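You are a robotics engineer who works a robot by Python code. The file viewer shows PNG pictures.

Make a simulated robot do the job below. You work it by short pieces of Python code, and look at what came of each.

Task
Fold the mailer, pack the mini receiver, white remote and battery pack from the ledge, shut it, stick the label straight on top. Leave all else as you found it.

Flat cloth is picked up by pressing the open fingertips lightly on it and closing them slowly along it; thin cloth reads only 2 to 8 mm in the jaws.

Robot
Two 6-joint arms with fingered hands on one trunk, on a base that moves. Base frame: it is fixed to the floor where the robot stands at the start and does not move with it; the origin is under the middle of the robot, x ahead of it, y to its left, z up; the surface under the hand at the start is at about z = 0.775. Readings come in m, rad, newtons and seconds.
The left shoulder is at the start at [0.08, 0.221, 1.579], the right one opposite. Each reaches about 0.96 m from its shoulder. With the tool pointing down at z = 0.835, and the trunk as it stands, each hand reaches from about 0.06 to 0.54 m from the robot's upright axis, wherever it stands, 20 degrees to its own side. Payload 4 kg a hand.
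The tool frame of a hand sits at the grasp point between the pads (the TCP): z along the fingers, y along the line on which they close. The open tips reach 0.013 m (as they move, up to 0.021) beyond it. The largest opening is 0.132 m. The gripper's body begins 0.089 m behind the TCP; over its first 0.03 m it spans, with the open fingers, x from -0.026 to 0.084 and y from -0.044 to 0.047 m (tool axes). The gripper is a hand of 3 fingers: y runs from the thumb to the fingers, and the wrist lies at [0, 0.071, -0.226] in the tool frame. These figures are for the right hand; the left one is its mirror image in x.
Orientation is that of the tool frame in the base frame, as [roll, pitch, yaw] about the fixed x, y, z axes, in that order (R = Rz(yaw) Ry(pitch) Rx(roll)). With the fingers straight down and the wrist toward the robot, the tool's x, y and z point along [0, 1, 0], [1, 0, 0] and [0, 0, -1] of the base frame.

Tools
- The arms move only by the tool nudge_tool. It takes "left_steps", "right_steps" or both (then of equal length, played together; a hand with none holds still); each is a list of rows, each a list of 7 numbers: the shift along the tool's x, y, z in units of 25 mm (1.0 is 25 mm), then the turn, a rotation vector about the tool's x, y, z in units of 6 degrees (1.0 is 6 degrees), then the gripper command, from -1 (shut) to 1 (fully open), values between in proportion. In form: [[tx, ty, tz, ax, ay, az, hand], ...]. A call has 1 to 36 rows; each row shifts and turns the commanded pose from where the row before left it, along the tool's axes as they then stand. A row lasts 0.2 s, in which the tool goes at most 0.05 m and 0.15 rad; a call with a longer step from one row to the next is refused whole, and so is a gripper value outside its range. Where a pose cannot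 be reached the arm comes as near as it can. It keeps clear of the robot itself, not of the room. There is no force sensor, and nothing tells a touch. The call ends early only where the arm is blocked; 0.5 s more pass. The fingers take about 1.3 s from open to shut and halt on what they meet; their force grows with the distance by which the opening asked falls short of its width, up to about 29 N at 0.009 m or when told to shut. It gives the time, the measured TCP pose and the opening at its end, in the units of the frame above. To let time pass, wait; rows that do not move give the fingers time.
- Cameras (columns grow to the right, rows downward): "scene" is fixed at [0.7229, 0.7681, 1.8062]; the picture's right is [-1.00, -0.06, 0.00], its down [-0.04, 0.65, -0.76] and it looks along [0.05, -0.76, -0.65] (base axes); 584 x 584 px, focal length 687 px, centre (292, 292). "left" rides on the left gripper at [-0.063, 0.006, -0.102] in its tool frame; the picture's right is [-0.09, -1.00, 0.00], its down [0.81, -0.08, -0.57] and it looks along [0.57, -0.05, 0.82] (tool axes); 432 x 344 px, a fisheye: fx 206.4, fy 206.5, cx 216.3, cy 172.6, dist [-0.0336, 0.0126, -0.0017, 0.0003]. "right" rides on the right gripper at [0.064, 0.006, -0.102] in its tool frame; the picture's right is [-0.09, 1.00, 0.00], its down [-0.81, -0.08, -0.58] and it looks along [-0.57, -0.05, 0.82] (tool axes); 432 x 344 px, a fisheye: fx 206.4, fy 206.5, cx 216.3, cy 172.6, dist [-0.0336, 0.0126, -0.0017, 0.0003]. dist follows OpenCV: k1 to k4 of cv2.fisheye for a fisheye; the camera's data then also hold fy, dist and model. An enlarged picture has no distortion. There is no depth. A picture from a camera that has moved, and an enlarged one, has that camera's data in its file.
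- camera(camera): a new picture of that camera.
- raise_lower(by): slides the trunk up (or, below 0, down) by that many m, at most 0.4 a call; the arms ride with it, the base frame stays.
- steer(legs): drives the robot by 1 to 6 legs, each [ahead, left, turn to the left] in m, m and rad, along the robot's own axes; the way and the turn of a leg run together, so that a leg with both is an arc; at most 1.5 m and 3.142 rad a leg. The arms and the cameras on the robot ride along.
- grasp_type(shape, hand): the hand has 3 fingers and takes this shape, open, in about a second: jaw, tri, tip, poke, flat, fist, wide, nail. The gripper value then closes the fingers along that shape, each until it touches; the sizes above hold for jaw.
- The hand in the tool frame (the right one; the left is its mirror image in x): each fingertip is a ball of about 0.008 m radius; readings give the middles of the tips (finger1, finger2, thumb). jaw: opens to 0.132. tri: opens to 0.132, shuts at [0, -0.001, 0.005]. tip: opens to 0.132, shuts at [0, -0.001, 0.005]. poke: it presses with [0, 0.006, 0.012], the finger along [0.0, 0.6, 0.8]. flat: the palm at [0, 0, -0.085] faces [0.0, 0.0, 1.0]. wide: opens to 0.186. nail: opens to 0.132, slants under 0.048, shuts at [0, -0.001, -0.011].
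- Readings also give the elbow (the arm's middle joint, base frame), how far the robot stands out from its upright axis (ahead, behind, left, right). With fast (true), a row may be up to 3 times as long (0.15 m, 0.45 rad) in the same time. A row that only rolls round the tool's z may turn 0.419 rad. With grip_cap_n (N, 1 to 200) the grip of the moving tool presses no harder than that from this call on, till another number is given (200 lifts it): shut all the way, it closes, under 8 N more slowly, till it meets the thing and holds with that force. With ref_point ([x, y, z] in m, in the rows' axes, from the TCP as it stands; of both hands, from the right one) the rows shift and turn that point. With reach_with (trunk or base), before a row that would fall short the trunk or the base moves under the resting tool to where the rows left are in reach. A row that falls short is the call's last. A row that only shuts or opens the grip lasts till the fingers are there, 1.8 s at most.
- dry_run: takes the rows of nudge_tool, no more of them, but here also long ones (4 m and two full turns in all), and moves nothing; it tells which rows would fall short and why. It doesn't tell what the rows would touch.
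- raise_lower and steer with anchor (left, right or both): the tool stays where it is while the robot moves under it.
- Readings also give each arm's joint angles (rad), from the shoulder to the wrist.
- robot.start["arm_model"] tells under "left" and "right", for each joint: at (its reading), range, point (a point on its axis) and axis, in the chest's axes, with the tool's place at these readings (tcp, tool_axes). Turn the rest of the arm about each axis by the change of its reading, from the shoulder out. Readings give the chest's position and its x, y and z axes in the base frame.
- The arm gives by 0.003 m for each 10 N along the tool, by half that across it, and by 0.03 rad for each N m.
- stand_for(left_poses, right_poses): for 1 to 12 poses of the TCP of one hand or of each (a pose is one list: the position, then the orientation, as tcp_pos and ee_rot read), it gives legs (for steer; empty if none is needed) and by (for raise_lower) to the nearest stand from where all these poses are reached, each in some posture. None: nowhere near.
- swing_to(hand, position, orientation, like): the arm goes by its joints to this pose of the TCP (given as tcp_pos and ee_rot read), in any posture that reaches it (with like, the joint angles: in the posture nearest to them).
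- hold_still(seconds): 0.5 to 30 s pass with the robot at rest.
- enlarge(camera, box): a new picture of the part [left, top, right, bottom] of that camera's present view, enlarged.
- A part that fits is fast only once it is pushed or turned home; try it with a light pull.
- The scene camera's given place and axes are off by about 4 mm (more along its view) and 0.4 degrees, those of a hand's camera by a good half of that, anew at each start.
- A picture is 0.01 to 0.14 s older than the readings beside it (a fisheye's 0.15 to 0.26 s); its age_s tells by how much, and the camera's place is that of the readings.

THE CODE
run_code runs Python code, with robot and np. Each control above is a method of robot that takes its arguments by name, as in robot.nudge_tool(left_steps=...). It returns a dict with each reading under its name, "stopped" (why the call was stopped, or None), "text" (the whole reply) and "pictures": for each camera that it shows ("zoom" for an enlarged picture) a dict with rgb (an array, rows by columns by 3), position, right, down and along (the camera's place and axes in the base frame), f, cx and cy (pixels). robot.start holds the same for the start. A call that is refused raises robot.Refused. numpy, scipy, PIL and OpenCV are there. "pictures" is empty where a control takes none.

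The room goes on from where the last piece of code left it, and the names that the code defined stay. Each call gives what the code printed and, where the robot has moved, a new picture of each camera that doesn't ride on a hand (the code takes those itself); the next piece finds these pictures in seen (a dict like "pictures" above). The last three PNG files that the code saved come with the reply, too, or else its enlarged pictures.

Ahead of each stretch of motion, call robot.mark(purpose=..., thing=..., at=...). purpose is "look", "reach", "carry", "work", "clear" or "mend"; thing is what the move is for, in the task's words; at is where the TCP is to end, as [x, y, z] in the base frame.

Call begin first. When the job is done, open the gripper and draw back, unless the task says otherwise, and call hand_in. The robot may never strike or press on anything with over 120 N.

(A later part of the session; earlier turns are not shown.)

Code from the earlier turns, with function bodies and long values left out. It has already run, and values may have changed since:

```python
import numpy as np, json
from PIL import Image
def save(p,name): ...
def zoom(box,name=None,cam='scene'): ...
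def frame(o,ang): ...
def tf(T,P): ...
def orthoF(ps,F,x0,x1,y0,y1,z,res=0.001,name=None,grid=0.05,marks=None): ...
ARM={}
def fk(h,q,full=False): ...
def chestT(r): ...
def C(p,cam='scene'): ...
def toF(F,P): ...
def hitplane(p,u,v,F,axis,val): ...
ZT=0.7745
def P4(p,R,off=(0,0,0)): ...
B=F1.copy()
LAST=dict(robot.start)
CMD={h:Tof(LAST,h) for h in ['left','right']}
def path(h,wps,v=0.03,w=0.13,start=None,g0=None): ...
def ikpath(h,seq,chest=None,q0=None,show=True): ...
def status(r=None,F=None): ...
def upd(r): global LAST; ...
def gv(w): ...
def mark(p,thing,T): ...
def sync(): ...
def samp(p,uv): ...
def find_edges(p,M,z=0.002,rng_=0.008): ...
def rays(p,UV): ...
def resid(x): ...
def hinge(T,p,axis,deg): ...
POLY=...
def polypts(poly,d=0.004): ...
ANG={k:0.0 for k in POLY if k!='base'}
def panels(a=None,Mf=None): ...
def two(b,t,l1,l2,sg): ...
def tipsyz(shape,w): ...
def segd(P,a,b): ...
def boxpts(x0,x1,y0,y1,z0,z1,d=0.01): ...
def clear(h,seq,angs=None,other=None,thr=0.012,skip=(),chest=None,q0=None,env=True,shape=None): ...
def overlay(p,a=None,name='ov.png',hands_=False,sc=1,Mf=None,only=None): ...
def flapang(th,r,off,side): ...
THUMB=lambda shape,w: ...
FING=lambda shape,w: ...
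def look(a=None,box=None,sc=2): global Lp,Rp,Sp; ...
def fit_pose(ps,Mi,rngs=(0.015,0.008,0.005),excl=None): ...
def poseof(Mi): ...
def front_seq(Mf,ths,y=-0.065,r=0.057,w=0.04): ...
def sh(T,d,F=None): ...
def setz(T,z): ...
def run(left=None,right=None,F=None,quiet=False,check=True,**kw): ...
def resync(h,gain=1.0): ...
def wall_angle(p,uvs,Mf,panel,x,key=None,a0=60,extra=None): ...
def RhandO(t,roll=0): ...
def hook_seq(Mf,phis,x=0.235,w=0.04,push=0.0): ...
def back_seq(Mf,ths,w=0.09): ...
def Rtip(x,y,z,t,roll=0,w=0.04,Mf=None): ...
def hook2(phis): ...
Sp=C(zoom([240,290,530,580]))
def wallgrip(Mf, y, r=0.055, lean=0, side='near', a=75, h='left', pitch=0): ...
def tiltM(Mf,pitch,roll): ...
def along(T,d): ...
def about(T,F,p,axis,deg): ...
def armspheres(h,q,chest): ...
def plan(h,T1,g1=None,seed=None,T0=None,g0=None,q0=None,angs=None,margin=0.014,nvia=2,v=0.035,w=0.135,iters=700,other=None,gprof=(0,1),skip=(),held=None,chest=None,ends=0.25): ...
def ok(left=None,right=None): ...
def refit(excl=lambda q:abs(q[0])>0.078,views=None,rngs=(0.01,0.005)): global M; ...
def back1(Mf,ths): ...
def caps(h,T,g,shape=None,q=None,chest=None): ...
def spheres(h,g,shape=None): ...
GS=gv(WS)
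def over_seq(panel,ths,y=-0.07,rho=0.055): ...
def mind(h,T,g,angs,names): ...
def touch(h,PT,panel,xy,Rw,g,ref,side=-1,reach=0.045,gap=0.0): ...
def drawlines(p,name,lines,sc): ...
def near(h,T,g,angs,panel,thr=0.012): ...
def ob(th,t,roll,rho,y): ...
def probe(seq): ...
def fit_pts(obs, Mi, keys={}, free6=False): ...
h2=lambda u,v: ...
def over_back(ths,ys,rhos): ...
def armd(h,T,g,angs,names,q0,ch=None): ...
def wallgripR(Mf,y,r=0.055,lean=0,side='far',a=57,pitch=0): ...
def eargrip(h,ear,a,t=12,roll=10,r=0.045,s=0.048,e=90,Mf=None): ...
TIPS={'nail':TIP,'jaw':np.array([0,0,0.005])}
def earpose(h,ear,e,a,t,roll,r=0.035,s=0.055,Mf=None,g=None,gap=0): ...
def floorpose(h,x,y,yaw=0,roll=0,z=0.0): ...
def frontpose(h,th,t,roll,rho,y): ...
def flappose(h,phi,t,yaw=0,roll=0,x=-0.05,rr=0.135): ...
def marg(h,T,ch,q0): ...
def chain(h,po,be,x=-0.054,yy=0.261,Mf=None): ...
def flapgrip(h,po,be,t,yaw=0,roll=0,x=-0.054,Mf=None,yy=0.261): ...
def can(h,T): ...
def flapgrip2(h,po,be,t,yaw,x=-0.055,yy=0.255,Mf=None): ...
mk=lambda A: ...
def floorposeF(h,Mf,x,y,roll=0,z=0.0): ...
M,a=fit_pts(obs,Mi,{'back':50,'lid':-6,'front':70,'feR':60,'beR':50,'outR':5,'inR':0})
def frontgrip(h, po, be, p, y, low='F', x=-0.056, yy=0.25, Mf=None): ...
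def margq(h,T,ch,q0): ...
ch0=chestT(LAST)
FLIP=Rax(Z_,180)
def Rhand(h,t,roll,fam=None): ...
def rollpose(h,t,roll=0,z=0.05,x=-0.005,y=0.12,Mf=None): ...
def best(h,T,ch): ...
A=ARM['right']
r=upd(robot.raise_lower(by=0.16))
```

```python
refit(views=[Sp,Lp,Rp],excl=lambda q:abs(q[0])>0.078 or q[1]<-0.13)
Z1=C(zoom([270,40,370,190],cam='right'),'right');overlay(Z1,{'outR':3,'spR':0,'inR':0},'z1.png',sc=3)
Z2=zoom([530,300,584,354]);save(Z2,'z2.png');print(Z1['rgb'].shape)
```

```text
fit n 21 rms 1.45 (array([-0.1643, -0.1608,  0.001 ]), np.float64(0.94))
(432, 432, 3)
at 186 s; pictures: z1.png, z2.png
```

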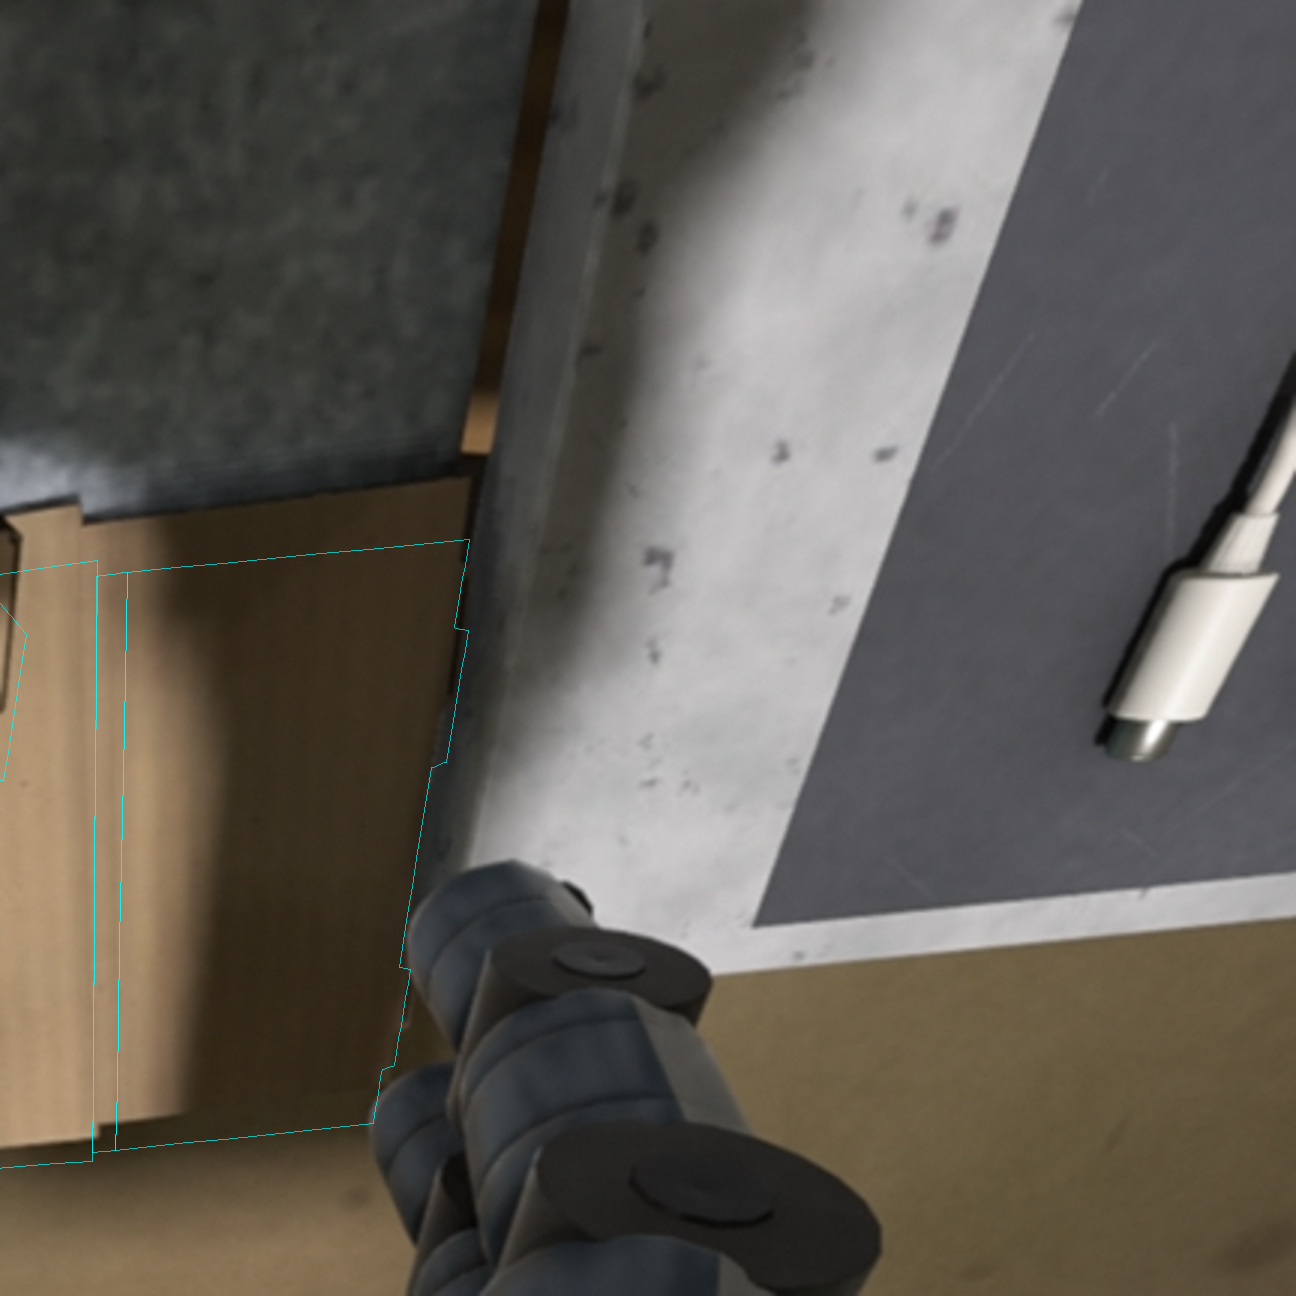

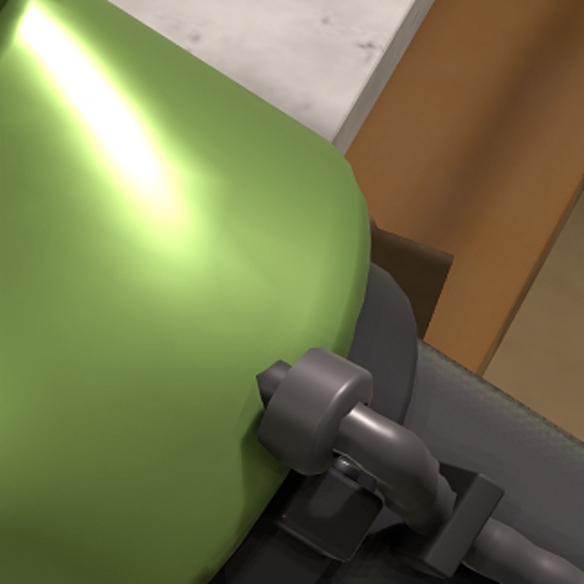

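```python
obs=[(Sp,'base',(0.055,0.117),h2(626,769)),(Sp,'base',(0.025,0.117),h2(688,794)),(Sp,'base',(-0.025,0.117),h2(790,842)),(Sp,'base',(-0.055,0.117),h2(855,869)),(Sp,'inL',(0.072,0.275),h2(457,997)),(Sp,'inL',(-0.072,0.275),h2(766,1147)),
 (Rp,'base',(0.055,-0.117),h2(403,176)),(Rp,'base',(0.025,-0.117),h2(409,218)),(Rp,'base',(-0.025,-0.117),h2(422,282)),(Rp,'base',(-0.055,-0.117),h2(427,318)),(Rp,'inL',(0.072,0.275),h2(49,270)),(Rp,'inL',(-0.072,0.275),h2(101,382)),
 (Lp,'base',(0.055,0.117),h2(555,200)),(Lp,'base',(0.025,0.117),h2(553,232)),(Lp,'base',(-0.025,0.117),h2(548,283)),(Lp,'base',(-0.055,0.117),h2(547,310)),(Lp,'inL',(0.072,0.275),h2(389,178)),(Lp,'inL',(-0.072,0.275),h2(390,324)),
 (Sp,'dustL',(0.27,0.1765),h2(293,523)),(Sp,'lid',(0.2985,0.1125),h2(321,384)),(Sp,'feL',(-0.132,0.1935),h2(939,981)),(Sp,'feL',(-0.081,0.192),h2(871,1019)),(Rp,'front',(-0.1495,-0.1215),h2(447,420)),(Sp,'beL',(0.132,0.1935),h2(453,772))]
M,a=fit_pts(obs,M,{'back':47,'lid':-3,'front':67,'feL':-15});ANG.update(a);ANG.update(outR=4,spR=0,inR=0)
FAM={'left':1,'right':0};ch=chestT(LAST);qL=LAST['left_joint angles'];qR=LAST['right_joint angles']
Rf=floorposeF('right',M,0.034,-0.028,3);print(can('right',Rf),marg('right',Rf,ch,qR))
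es=[0,22,45,70,95,120];as_=[47,50,52,51,48,45]
bl=[(earpose('left','beL',e,a,t,ro_,r=r_,s=s_),GS) for e,a,t,ro_,r_,s_ in zip(es,as_,[52,54,56,56,52,48],[-10,-8,-4,2,8,14],[0.052,0.044,0.035,0.03,0.028,0.026],[0.058,0.056,0.054,0.054,0.052,0.05])]
an=[{'back':a,'beL':e} for e,a in zip(es,as_)];qs=np.array([0.2,0.3,0,0.8,0.2,-1.2,-1.8])
for (T,g),a in zip(bl,an):
    print(a,toF(M,tf(T,TIPS['jaw'])).round(3),{k:round(v*1000) for k,v in mind('left',T,g,a,['back','beL','lid','dustL','outL','inL']).items()},[(n[0],n[2]) for n in near('left',T,g,a,'beL',0.003)],margq('left',T,ch,qs)[1])
```

```text
res [[2.0, 0.7], [0.8, 1.6], [0.8, 0.5], [-0.3, 1.1], [-1.3, -1.4], [0.5, 1.7], [1.9, -0.7], [2.5, -1.2], [1.6, -1.2], [2.2, -1.8], [-1.0, -0.3], [0.0, -1.7], [0.6, 0.7], [0.5, -0.3], [0.7, -1.2], [-0.3, -0.6], [0.6, -1.1], [0.2, -0.2], [0.0, -0.9], [0.2, 3.4], [-1.1, 1.5], [-0.3, 2.6], [0.3, -0.9], [0.1, 0.8]] (array([-0.1565, -0.1623, -0.0005]), np.float64(2.2)) [-0. -0.  0.] {'back': np.float64(44.0), 'lid': np.float64(0.6), 'front': np.float64(67.4), 'feL': np.float64(-10.0)}
ok 0.85(J6)
{'back': 47, 'beL': 0} [0.138 0.18  0.014] {'back': 44, 'beL': 1, 'lid': 53, 'dustL': 21, 'outL': 46, 'inL': 52, 'table': -3} [('f2', [148, 176, -9]), ('ftip', [144, 174, -11])] 0.29(J4|0.2,0.5)
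{'back': 50, 'beL': 22} [0.114 0.187 0.026] {'back': 49, 'beL': 2, 'lid': 61, 'dustL': 30, 'outL': 30, 'inL': 31, 'table': 7} [('f2', [140, 185, -10])] 0.60(J4|0.2,0.3)
{'back': 52, 'beL': 45} [0.085 0.182 0.038] {'back': 44, 'beL': 2, 'lid': 60, 'dustL': 39, 'outL': 20, 'inL': 16, 'table': 16} [('f2', [127, 191, -11])] 0.66(J6|0.2,0.1)
{'back': 51, 'beL': 70} [0.062 0.16  0.051] {'back': 39, 'beL': 1, 'lid': 54, 'dustL': 51, 'outL': 30, 'inL': 27, 'table': 29} [('f2', [119, 200, -9]), ('ftip', [114, 195, -10]), ('nail', [99, 182, -3])] 0.70(J6|0.2,-0.0)
{'back': 48, 'beL': 95} [0.056 0.135 0.057] {'back': 39, 'beL': 2, 'lid': 53, 'dustL': 54, 'outL': 37, 'inL': 38, 'table': 40} [('nail', [118, 165, -2]), ('nail', [99, 181, -4])] 0.79(J6|0.1,-0.1)
{'back': 45, 'beL': 120} [0.057 0.114 0.056] {'back': 35, 'beL': 3, 'lid': 54, 'dustL': 56, 'outL': 38, 'inL': 48, 'table': 40} [('nail', [116, 172, -3])] 0.91(J6|-0.0,-0.2)
at 186 s; pictures: scene
```

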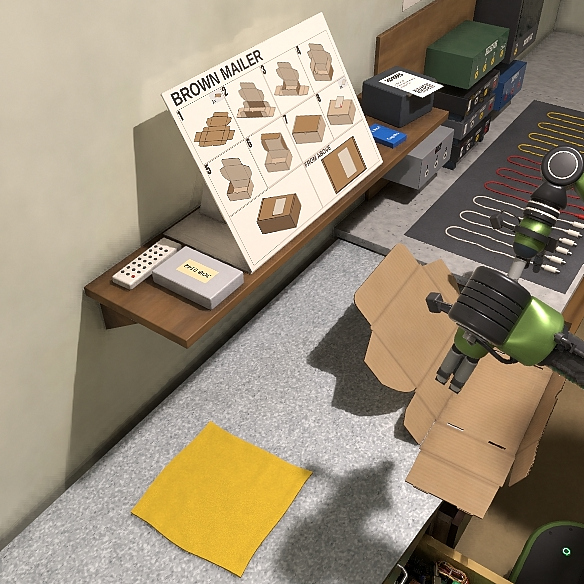

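```python
ANG.update(back=45,lid=-1)
Lpre=M@P4([0.154,0.181,0.031],Rhand('left',52,-6),TIPS['jaw'])
print({k:round(v*1000) for k,v in mind('left',Lpre,GS,None,['back','beL','lid','dustL']).items()},margq('left',Lpre,ch,qs)[1])
Lpre0=sh(Lpre,[0.002,0.03,0.012],M);print(margq('left',Lpre0,ch,qs)[1])
sL=plan('left',Lpre0,GS,seed=qs,margin=0.02,iters=500,other=(Rf,1.0),w=0.14)+path('left',[(Lpre,GS,0.018)],start=Lpre0,g0=GS)
Rfu=sh(Rf,[0,0,0.025])
sR=plan('right',Rfu,1.0,margin=0.018,iters=200)+path('right',[(sh(Rf,[0,0,0.005]),1.0,0.012),(sh(Rf,[0,0,-0.006]),1.0,0.004)],start=Rfu,g0=1.0)
print(len(sL),len(sR));clear('left',sL,other=sR,thr=0.02)
if ok(left=sL,right=sR):
    mark('reach','mailer left back ear',Lpre)
    run(left=sL,right=sR,F=M);look(box=[330,230,584,524])
```

```text
{'back': 47, 'beL': 12, 'lid': 54, 'dustL': 8, 'table': 14} 0.47(J4|0.2,0.4)
0.51(J4|0.2,0.4)
plan left len 0.265 viol 0.0000 lim 0.000 mind [100, 100, 100, 100, 100, 100, 100, 100, 100, 100, 100, 100, 100, 92, 83, 75, 67, 59, 52, 46, 41, 37, 31, 29, 28, 24]
plan right len 0.170 viol 0.0000 lim 0.000 mind [90, 84, 78, 72, 67, 61, 57, 52, 48, 45, 42, 39, 36, 34, 32, 30, 29, 29, 30, 30, 30, 31, 31, 32, 32, 30]
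24 10
left 24 rows; max err 0.0000 margins [1.44 0.89 0.37 2.03 0.06 1.18] maxstep 0.18 q_end [ 0.18  0.41  0.    0.69  0.21 -1.24 -1.77]
  f1-dustL 8@23; f2-dustL 9@23; t1-table 11@23; nail-table 12@23; ftip-beL 12@23; t2-table 13@23; ttip-table 14@23; f2-beL 14@23; nail-beL 17@22; ftip-dustL 18@23
['every row is in reach']
left tcp [0.154  0.1838 0.0346] meas-cmd(mm) [-0.3 -1.2  0.5] ang 0.12 w 0.0046 tips [[0.1434, 0.1727, 0.0397], [0.1664, 0.1733, 0.0385], [0.1531, 0.1872, 0.023]]
right tcp [ 0.0341 -0.0305  0.0149] meas-cmd(mm) [ 0.3 -2.5  6.9] ang 0.46 w 0.1316 tips [[0.0457, -0.1045, 0.0105], [0.0225, -0.1049, 0.0101], [0.0339, 0.0454, 0.0105]]
stopped None clock 191.9
chest tilt [-0.0008 -0.0004]
at 192 s; pictures: scene, s.png, l.png, r.png
```

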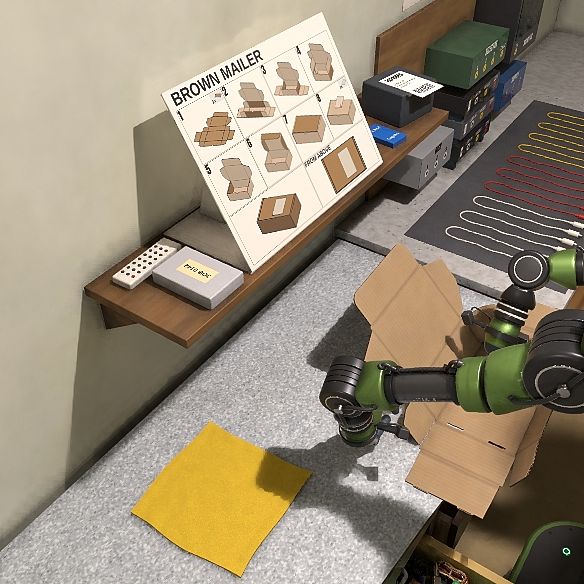

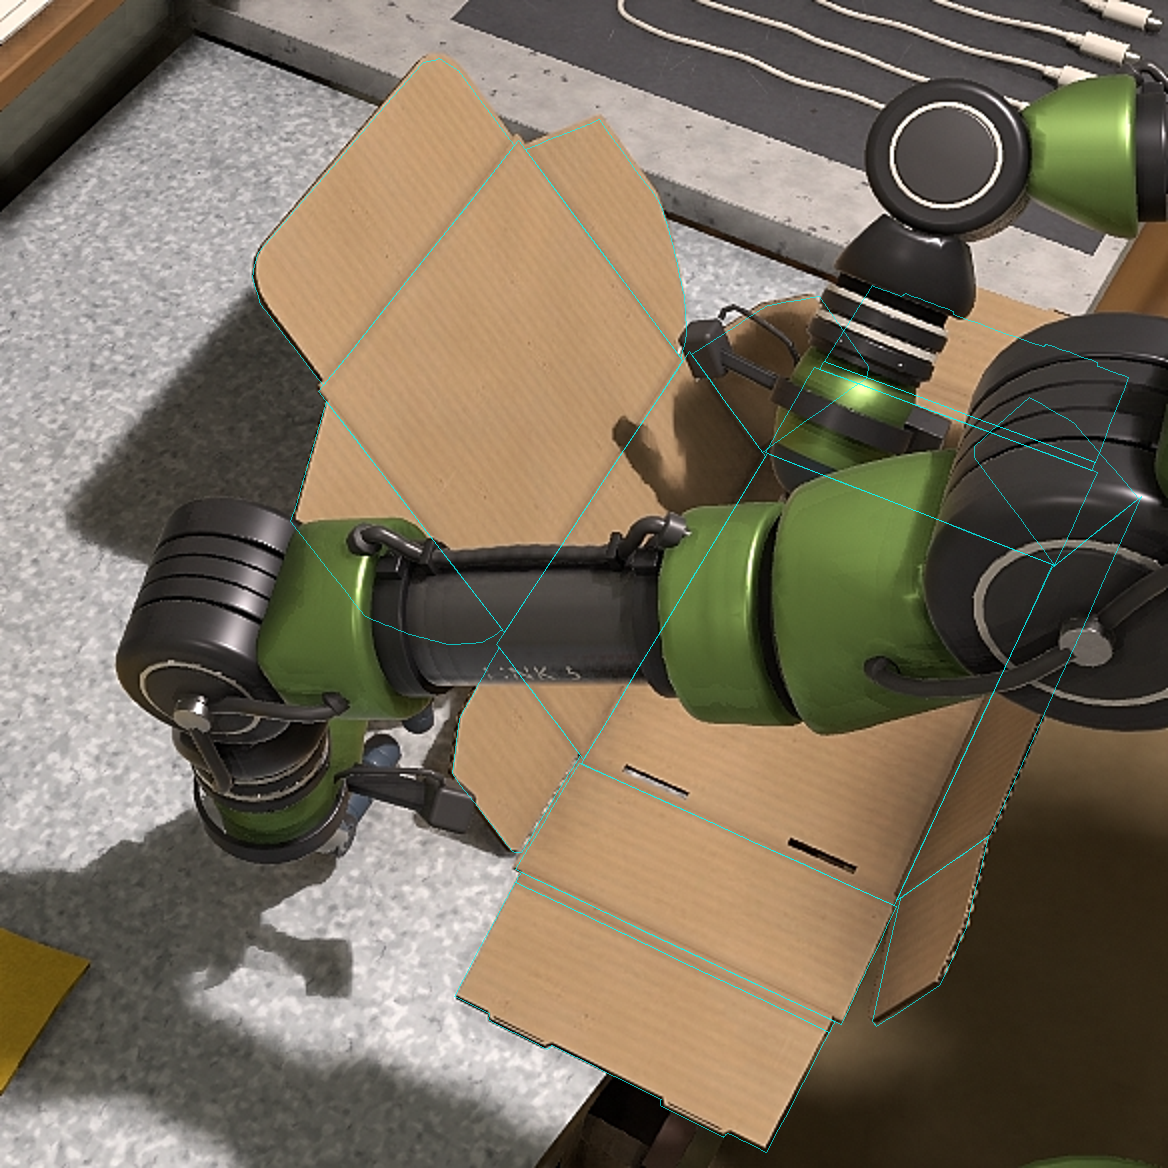

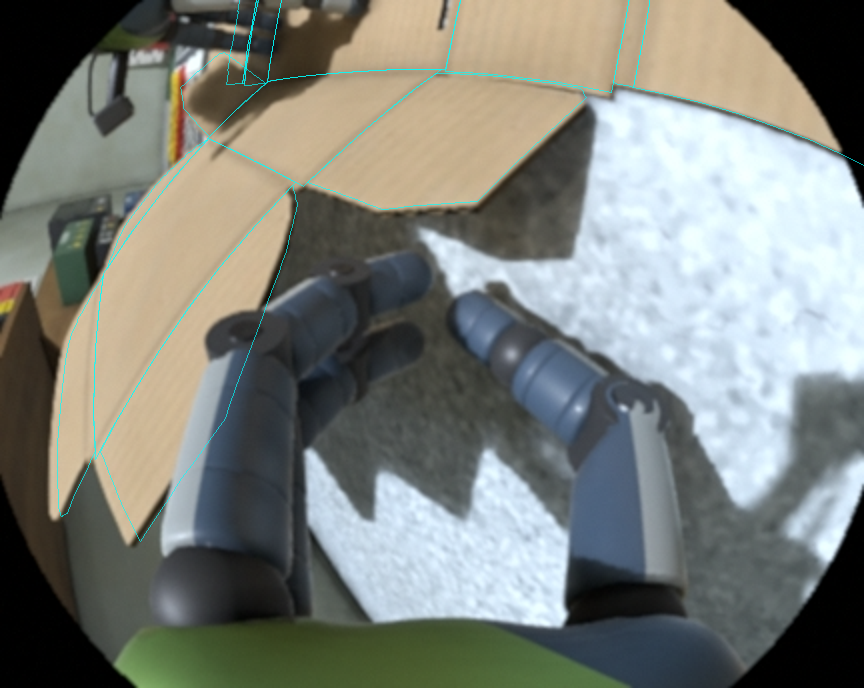

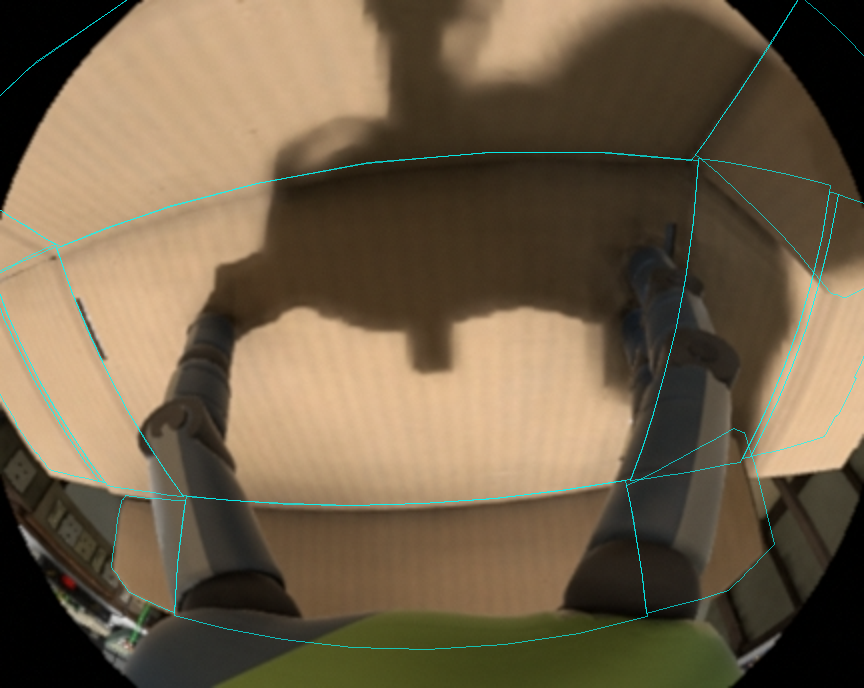

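```python
es=[20,45,70,95,120];as_=[48,50,50,47,44]
bl=[(earpose('left','beL',e,a,t,ro_,r=r_,s=s_),GS) for e,a,t,ro_,r_,s_ in zip(es,as_,[53,55,55,52,48],[-6,-3,2,8,12],[0.046,0.036,0.03,0.028,0.026],[0.054,0.053,0.053,0.052,0.05])]
s1=path('left',[(T,g,0.024) for T,g in bl])
es2=[-10,15,42,70,97,120,136];as2=[67,70,71,70,68,66,64]
fl=[(earpose('left','feL',e,a,t,ro_,r=r_,s=s_),GS) for e,a,t,ro_,r_,s_ in zip(es2,as2,[52,54,56,55,52,48,44],[8,6,2,-3,-8,-12,-15],[0.038,0.036,0.034,0.032,0.03,0.028,0.028],[0.056,0.054,0.053,0.052,0.052,0.05,0.05])]
an2=[{'front':a,'feL':e,'beL':58} for e,a in zip(es2,as2)]
P=lambda p,t,ro_:M@P4(p,Rhand('left',t,ro_),TIPS['jaw'])
tr=[(P([0.035,0.16,0.056],50,10),GS),(P([-0.03,0.205,0.05],51,9),GS),(P([-0.095,0.222,0.042],52,8),GS),(P([-0.128,0.208,0.036],52,8),GS)]
s2=path('left',tr,start=s1[-1][0],v=0.034);s3=path('left',[(T,g,0.024) for T,g in fl],start=s2[-1][0])
for (T,g),a in zip(fl,an2): print(a,toF(M,tf(T,TIPS['jaw'])).round(3),{k:round(v*1000) for k,v in mind('left',T,g,a,['front','feL','beL','outL','inL']).items()},[(n[0],n[2]) for n in near('left',T,g,a,'feL',0.003)])
clear('left',s2,{'beL':58},other=(CMD['right'],1.0),thr=0.016,q0=ikpath('left',s1)[0][-1])
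clear('left',s1+s3,other=(CMD['right'],1.0),thr=0.02,skip=tuple(POLY))
ok(left=s1+s2+s3);print(len(s1),len(s2),len(s3))
```

```text
{'front': 67, 'feL': -10, 'beL': 58} [-0.128  0.171  0.019] {'front': 40, 'feL': 1, 'beL': 148, 'outL': 40, 'inL': 44, 'table': 1000} [('f2', [-145, 173, -11])]
{'front': 70, 'feL': 15, 'beL': 58} [-0.103  0.181  0.029] {'front': 44, 'feL': 2, 'beL': 123, 'outL': 21, 'inL': 23, 'table': 1000} [('f2', [-139, 178, -11])]
{'front': 71, 'feL': 42, 'beL': 58} [-0.073  0.179  0.037] {'front': 42, 'feL': 2, 'beL': 93, 'outL': 19, 'inL': 13, 'table': 1000} [('f2', [-133, 185, -11])]
{'front': 70, 'feL': 70, 'beL': 58} [-0.049  0.16   0.044] {'front': 35, 'feL': 2, 'beL': 67, 'outL': 24, 'inL': 22, 'table': 85} [('f2', [-129, 193, -11]), ('nail', [-104, 184, -2])]
{'front': 68, 'feL': 97, 'beL': 58} [-0.038  0.134  0.048] {'front': 39, 'feL': 2, 'beL': 62, 'outL': 29, 'inL': 30, 'table': 48} [('nail', [-116, 161, -2])]
{'front': 66, 'feL': 120, 'beL': 58} [-0.038  0.116  0.048] {'front': 39, 'feL': 2, 'beL': 68, 'outL': 30, 'inL': 40, 'table': 46} [('nail', [-115, 167, -2])]
{'front': 64, 'feL': 136, 'beL': 58} [-0.043  0.101  0.047] {'front': 35, 'feL': 2, 'beL': 68, 'outL': 34, 'inL': 52, 'table': 46} [('nail', [-115, 173, -2])]
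left 9 rows; max err 0.0000 margins [1.64 1.   0.55 2.59 0.67 1.18] maxstep 0.14 q_end [-0.02 -0.15  0.    1.5   0.14 -1.14 -1.56]
left 9 rows; max err 0.0000 margins [1.25 0.67 0.9  2.59 0.77 0.74] maxstep 0.12 q_end [ 0.62 -0.48  0.    1.67  0.27 -1.2  -2.26]
  ttip-beL -7@0; t2-beL -0@0; ftip-beL 1@1; nail-feL 4@8; nail-beL 4@1; ftip-feL 4@8; f2-feL 14@8; f2-beL 14@1
left 21 rows; max err 0.0000 margins [1.35 0.65 0.55 2.58 0.41 0.83] maxstep 0.61 q_end [-0.11 -0.14  0.    1.49  0.11 -1.6  -1.42]
  t1-table 2@1; t2-table 4@1; nail-table 4@1; ttip-table 6@1
["left hand would fall short: row 17, 18, 19, 20 (row 17: the arm would meet the robot's body; short by 0.015 m and 0.0 rad; another posture of the arm reaches the last pose; with reach_with the robot looks for a place from which the rows are in reach)"]
9 9 12
at 192 s; pictures: scene
```

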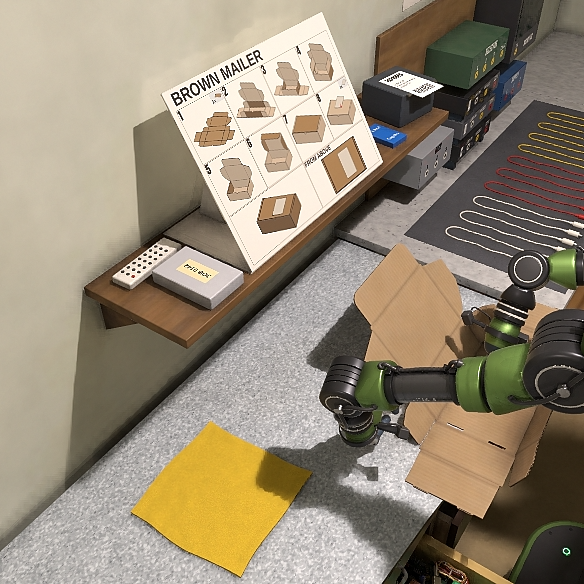

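```python
bl[0]=(sh(bl[0][0],[0.006,-0.002,0.007]),GS)
s1=path('left',[(T,g,0.024) for T,g in bl])
for r0 in (0,-6,-12,-18):
    tr=[(P([0.035,0.16,0.056],50,8),GS),(P([-0.03,0.208,0.05],51,r0/2+2),GS),(P([-0.095,0.226,0.042],52,r0),GS),(P([-0.134,0.212,0.036],52,r0),GS)]
    fl=[(earpose('left','feL',e,a,t,ro_,r=r_,s=s_),GS) for e,a,t,ro_,r_,s_ in zip(es2,as2,[52,54,56,55,52,48,44],[r0,r0,r0,min(r0,-4),min(r0,-8),min(r0,-12),-15],[0.048,0.04,0.034,0.032,0.03,0.028,0.028],[0.056,0.054,0.053,0.052,0.052,0.05,0.05])]
    s2=path('left',tr,start=s1[-1][0],v=0.034);s3=path('left',[(T,g,0.024) for T,g in fl],start=s2[-1][0])
    if ok(left=s1+s2+s3): break
else: raise RuntimeError('none')
print(r0,[toF(M,tf(T,TIPS['jaw'])).round(3).tolist() for T,g in fl])
clear('left',s2,{'beL':58},other=(CMD['right'],1.0),thr=0.016,q0=ikpath('left',s1)[0][-1])
clear('left',s1+s3,other=(CMD['right'],1.0),thr=0.02,skip=tuple(POLY))
mark('work','mailer left back ear',s1[-1][0]);run(left=s1,F=M,quiet=True);look(an[-1],box=[330,230,584,524])
```

```text
["left hand would fall short: row 18, 19, 20 (row 18: the arm would meet the robot's body; short by 0.012 m and 0.0 rad; another posture of the arm reaches the last pose; with reach_with the robot looks for a place from which the rows are in reach)"]
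["left hand would fall short: row 19, 20 (row 19: the arm would meet the robot's body; short by 0.008 m and 0.0 rad; another posture of the arm reaches the last pose; with reach_with the robot looks for a place from which the rows are in reach)"]
['every row is in reach']
-12 [[-0.14, 0.17, 0.025], [-0.112, 0.184, 0.03], [-0.076, 0.182, 0.036], [-0.049, 0.161, 0.044], [-0.038, 0.134, 0.048], [-0.038, 0.116, 0.048], [-0.043, 0.101, 0.047]]
left 9 rows; max err 0.0000 margins [1.64 1.   0.56 2.59 0.67 1.18] maxstep 0.14 q_end [-0.02 -0.15  0.    1.5   0.14 -1.14 -1.56]
left 9 rows; max err 0.0000 margins [1.39 0.81 0.99 2.66 0.46 1.  ] maxstep 0.09 q_end [ 0.48 -0.34  0.    1.57  0.1  -1.51 -2.  ]
  ttip-beL -7@0; t2-beL -0@0; ftip-beL 1@1; nail-beL 4@1; ftip-feL 9@8; nail-feL 11@7; f2-feL 11@8; f2-beL 13@1
left 21 rows; max err 0.0000 margins [1.48 0.77 0.56 2.59 0.41 1.08] maxstep 0.41 q_end [-0.11 -0.14  0.    1.49  0.11 -1.6  -1.42]
  t1-table 9@1; t2-table 11@1; nail-table 11@1; ttip-table 13@1
at 195 s; pictures: scene, s.png, l.png, r.png
```

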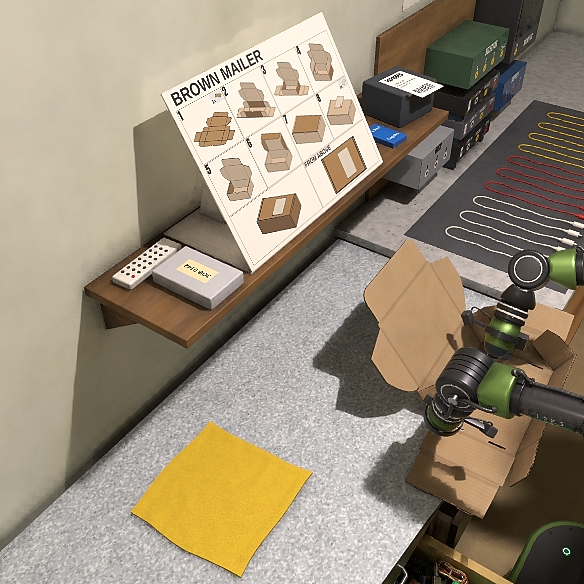

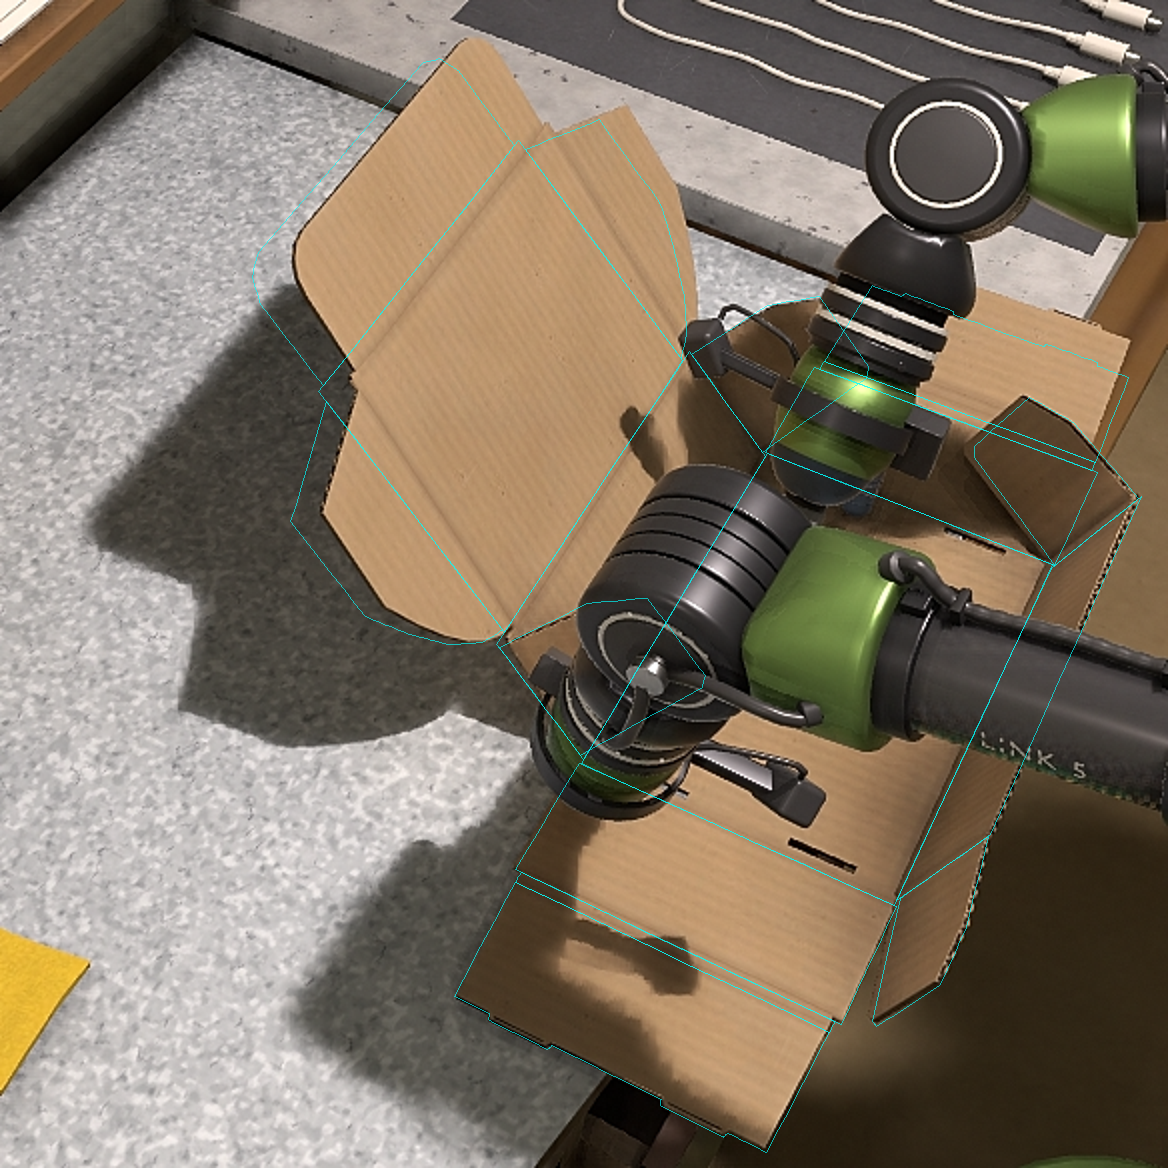

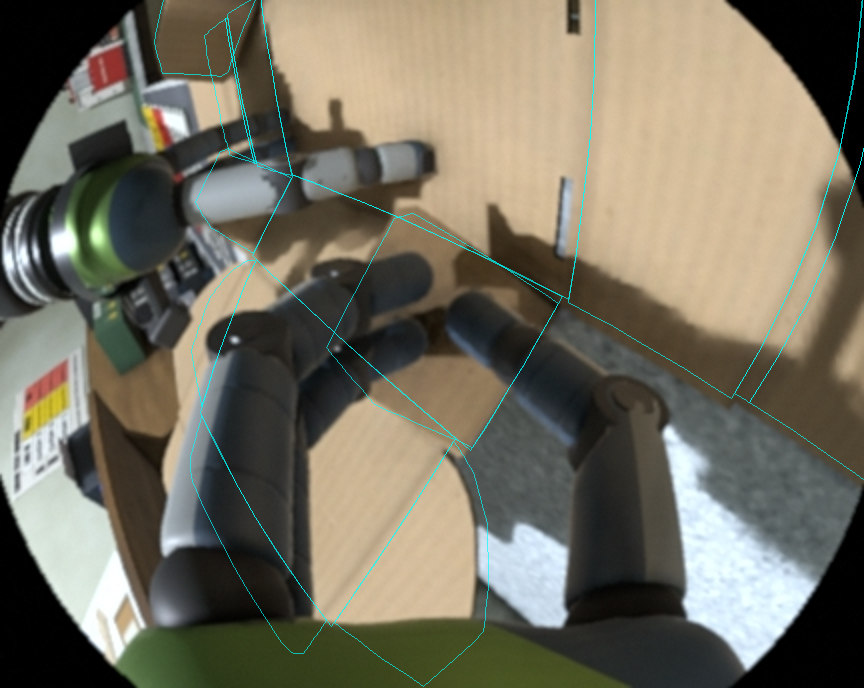

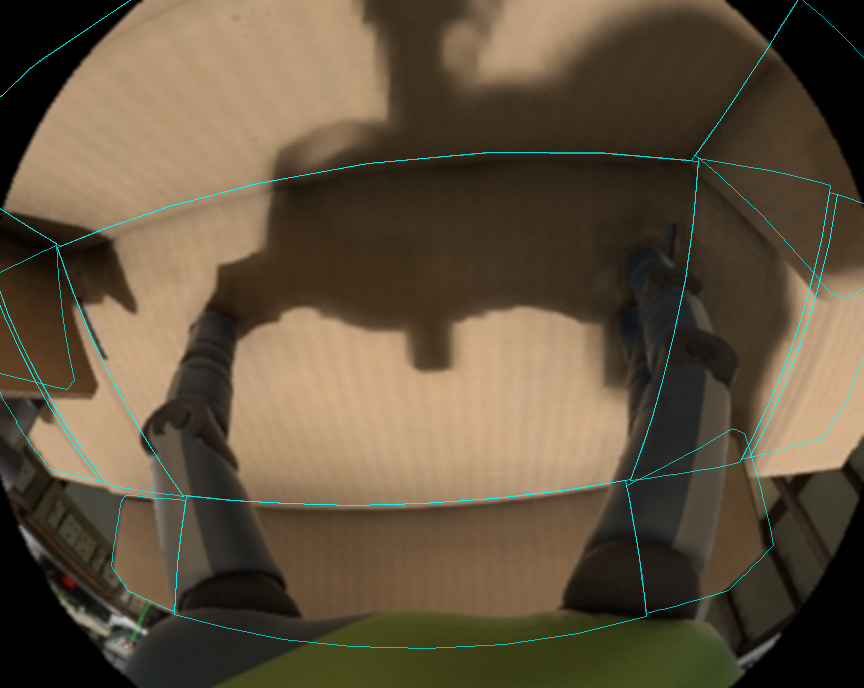

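```python
ANG.update(beL=58,back=47,lid=0,outR=14,spR=1,inR=1)
mark('reach','mailer left front ear',s2[-1][0]);run(left=s2,F=M,quiet=True)
mark('work','mailer left front ear',s3[-1][0]);run(left=s3,F=M);look(an2[-1],box=[330,230,584,524])
```

```text
left tcp [-0.0424  0.1039  0.051 ] meas-cmd(mm) [-0.3 -0.7  0. ] ang 0.17 w 0.0041 tips [[-0.0537, 0.0944, 0.0572], [-0.0304, 0.0931, 0.0506], [-0.0449, 0.1089, 0.0402]]
right tcp [ 0.0345 -0.0307  0.0153] meas-cmd(mm) [ 0.7 -2.7  7.3] ang 0.44 w 0.1319 tips [[0.0464, -0.1051, 0.0117], [0.0225, -0.1038, 0.0101], [0.0348, 0.0446, 0.0102]]
stopped None clock 200.8
chest tilt [-0.0002 -0.0004]
at 201 s; pictures: scene, s.png, l.png, r.png
```

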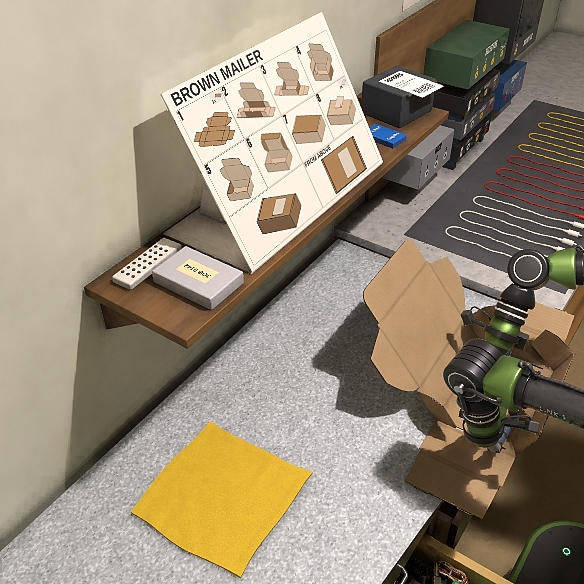

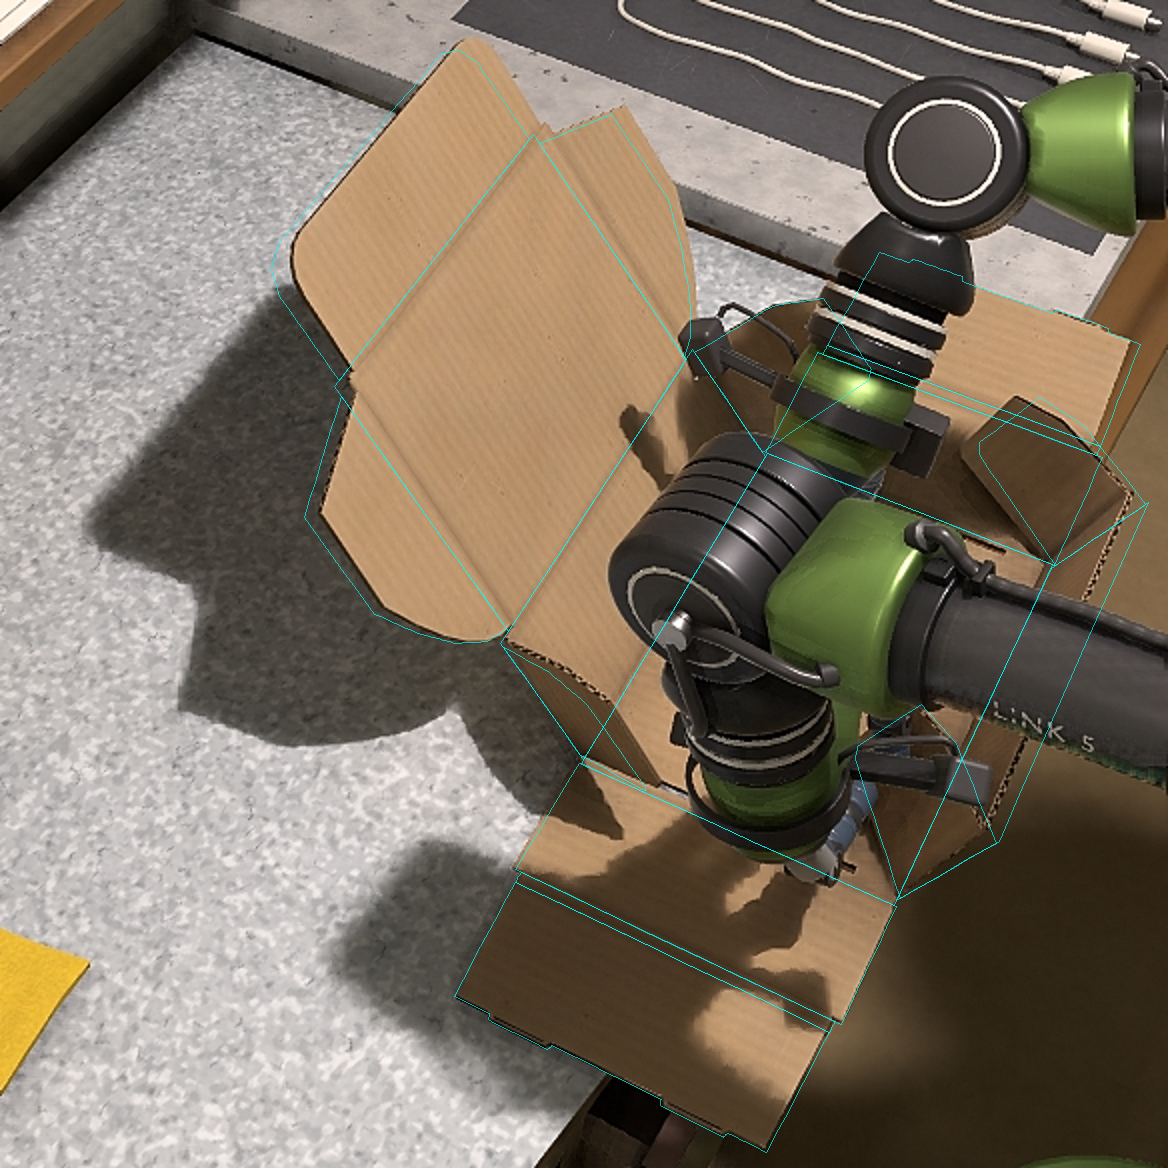

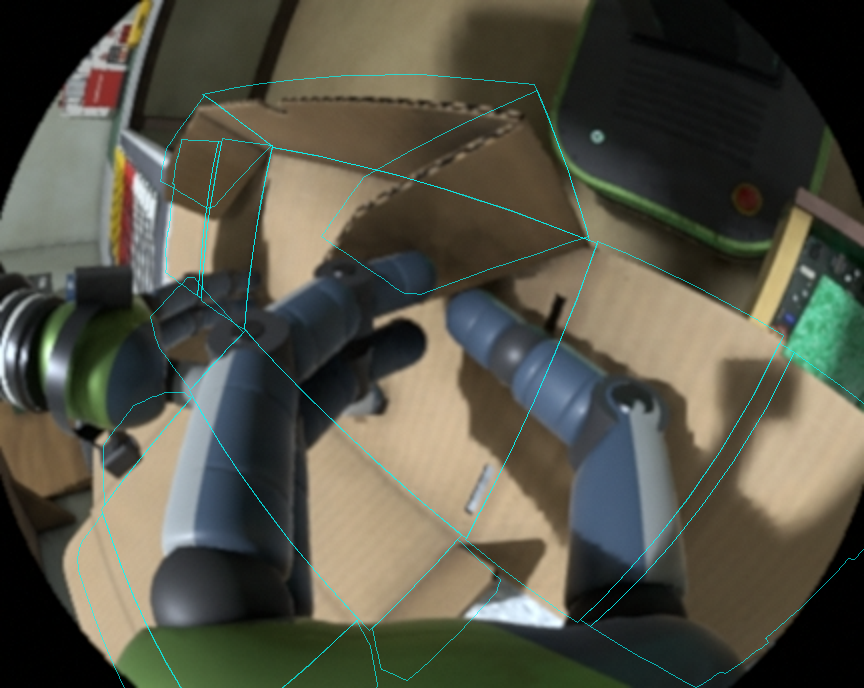

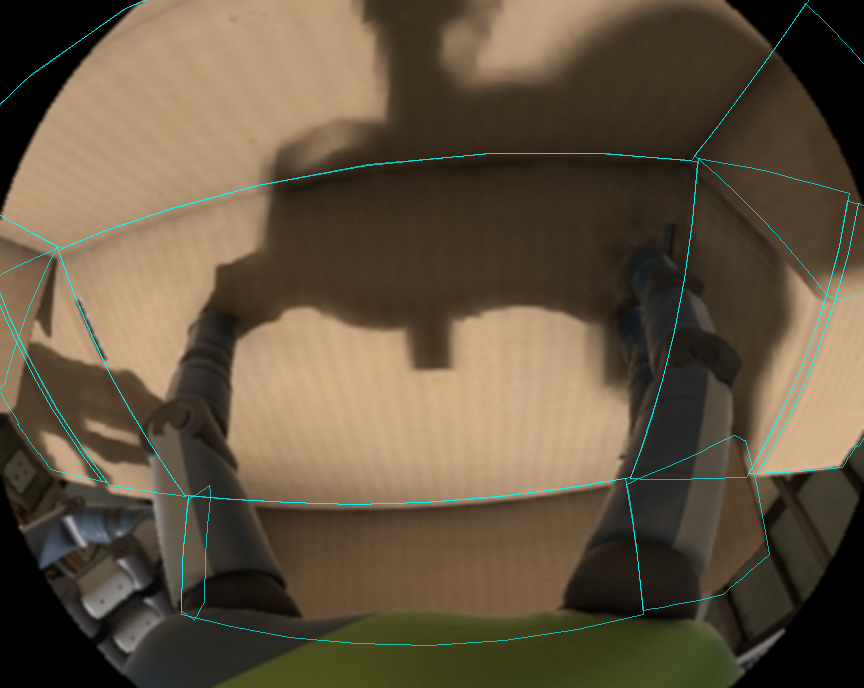

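```python
ANG.update(feL=65,front=71,back=50,beL=62,lid=0)
Zs=C(zoom([390,470,540,584]));save(Zs,'z2.png')
Zl=C(zoom([350,70,432,220],cam='left'),'left');Image.fromarray(Zl['rgb']).resize((864,864),Image.BICUBIC).save('z1.png');print(Zs['rgb'].shape)
```

```text
(584, 584, 3)
at 201 s; pictures: z2.png, z1.png
```

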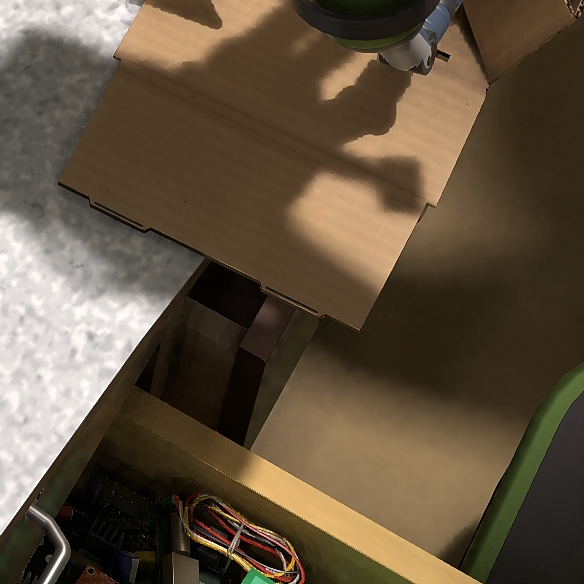

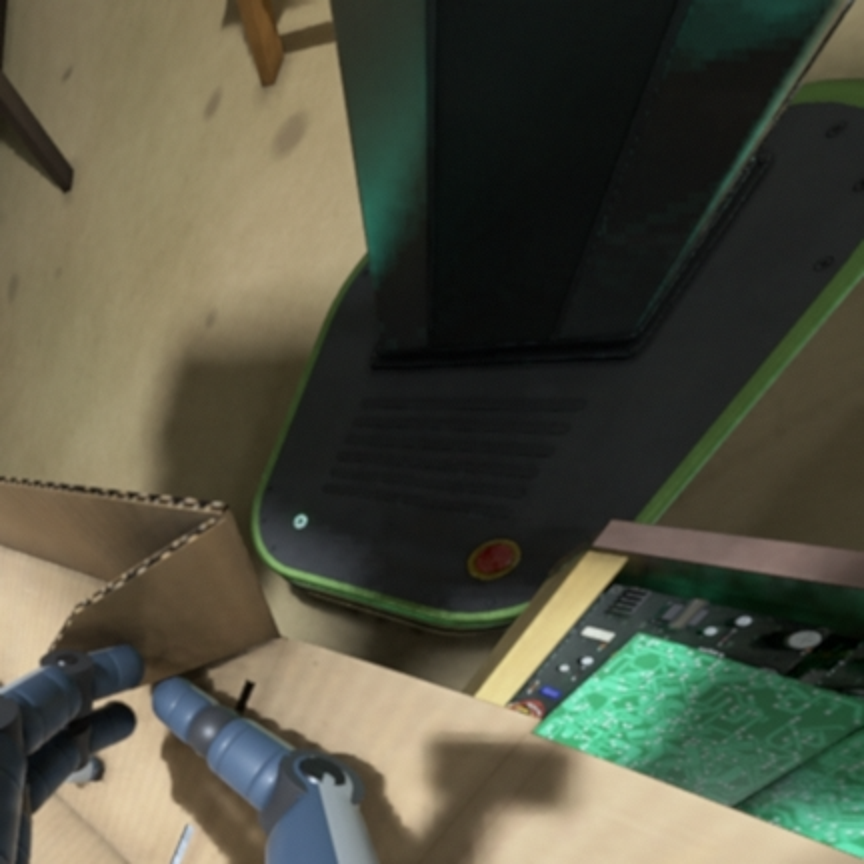

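```python
for z in (-0.03,-0.06,-0.1,-0.15,-0.2,-0.25):
    print(z,'scene',[hitplane(Zs,u,v,B,2,z)[:2].round(3).tolist() for u,v in ((250,470),(440,584),(245,347),(266,362),(282,318))],'left',[hitplane(Zl,*h2(u,v),B,2,z)[:2].round(3).tolist() for u,v in ((625,558),(505,705))])
ch=chestT(LAST);qL=LAST['left_joint angles']
for t in (60,68,76):
    T=flapgrip2('left',0,0,t,0,x=-0.045,yy=0.256);Cc,Rr=spheres('left',gv(0.032));W=toF(B,tf(T,Cc));k=(W[:,2]-Rr).argmin()
    print(t,can('left',T),marg('left',T,ch,qL),'lowest',W[k].round(3),round(W[k,2]-Rr[k],3))
for po,be,ts_ in ((20,16,(55,)),(40,20,(36,44)),(60,20,(20,30)),(76,20,(12,24)),(92,20,(4,16))):
    for t in ts_: print(po,t,[can('left',flapgrip2('left',po,be,t,y_,x=-0.045,yy=0.256,Mf=sh(M,[0,0.022,0]))) for y_ in (5,-3,-10,-18)])
```

```text
-0.03 scene [[-0.222, 0.176], [-0.307, 0.179], [-0.196, 0.124], [-0.207, 0.126], [-0.204, 0.102]] left [[-0.288, 0.03], [-0.239, 0.031]]
-0.06 scene [[-0.219, 0.159], [-0.306, 0.161], [-0.192, 0.105], [-0.203, 0.107], [-0.2, 0.082]] left [[-0.295, 0.035], [-0.238, 0.035]]
-0.1 scene [[-0.214, 0.135], [-0.305, 0.137], [-0.187, 0.08], [-0.198, 0.081], [-0.195, 0.056]] left [[-0.305, 0.041], [-0.237, 0.041]]
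-0.15 scene [[-0.209, 0.105], [-0.303, 0.108], [-0.18, 0.047], [-0.192, 0.049], [-0.188, 0.023]] left [[-0.317, 0.048], [-0.235, 0.049]]
-0.2 scene [[-0.203, 0.076], [-0.302, 0.078], [-0.173, 0.015], [-0.186, 0.017], [-0.182, -0.011]] left [[-0.329, 0.055], [-0.233, 0.057]]
-0.25 scene [[-0.198, 0.046], [-0.3, 0.049], [-0.166, -0.017], [-0.179, -0.015], [-0.176, -0.044]] left [[-0.342, 0.063], [-0.232, 0.064]]
60 ok 0.71(J6) lowest [-0.214  0.158 -0.024] -0.035
68 ok 0.63(J7) lowest [-0.214  0.154 -0.033] -0.044
76 ok 0.47(J4) lowest [-0.213  0.149 -0.042] -0.053
20 55 ['ok', 'ok', 'ok', 'ok']
40 36 ['ok', 'ok', 'ok', 'ok']
40 44 ['ok', 'ok', 'ok', 'ok']
60 20 ['ok', 'ok', 'ok', 'ok']
60 30 ['ok', 'ok', 'ok', 'ok']
76 12 ['ok', 'ok', 'ok', 'J5']
76 24 ['ok', 'ok', 'ok', 'ok']
92 4 ['ok', 'J5', 'J5', 'J5']
92 16 ['ok', 'ok', 'ok', 'J5']
at 201 s; pictures: scene
```

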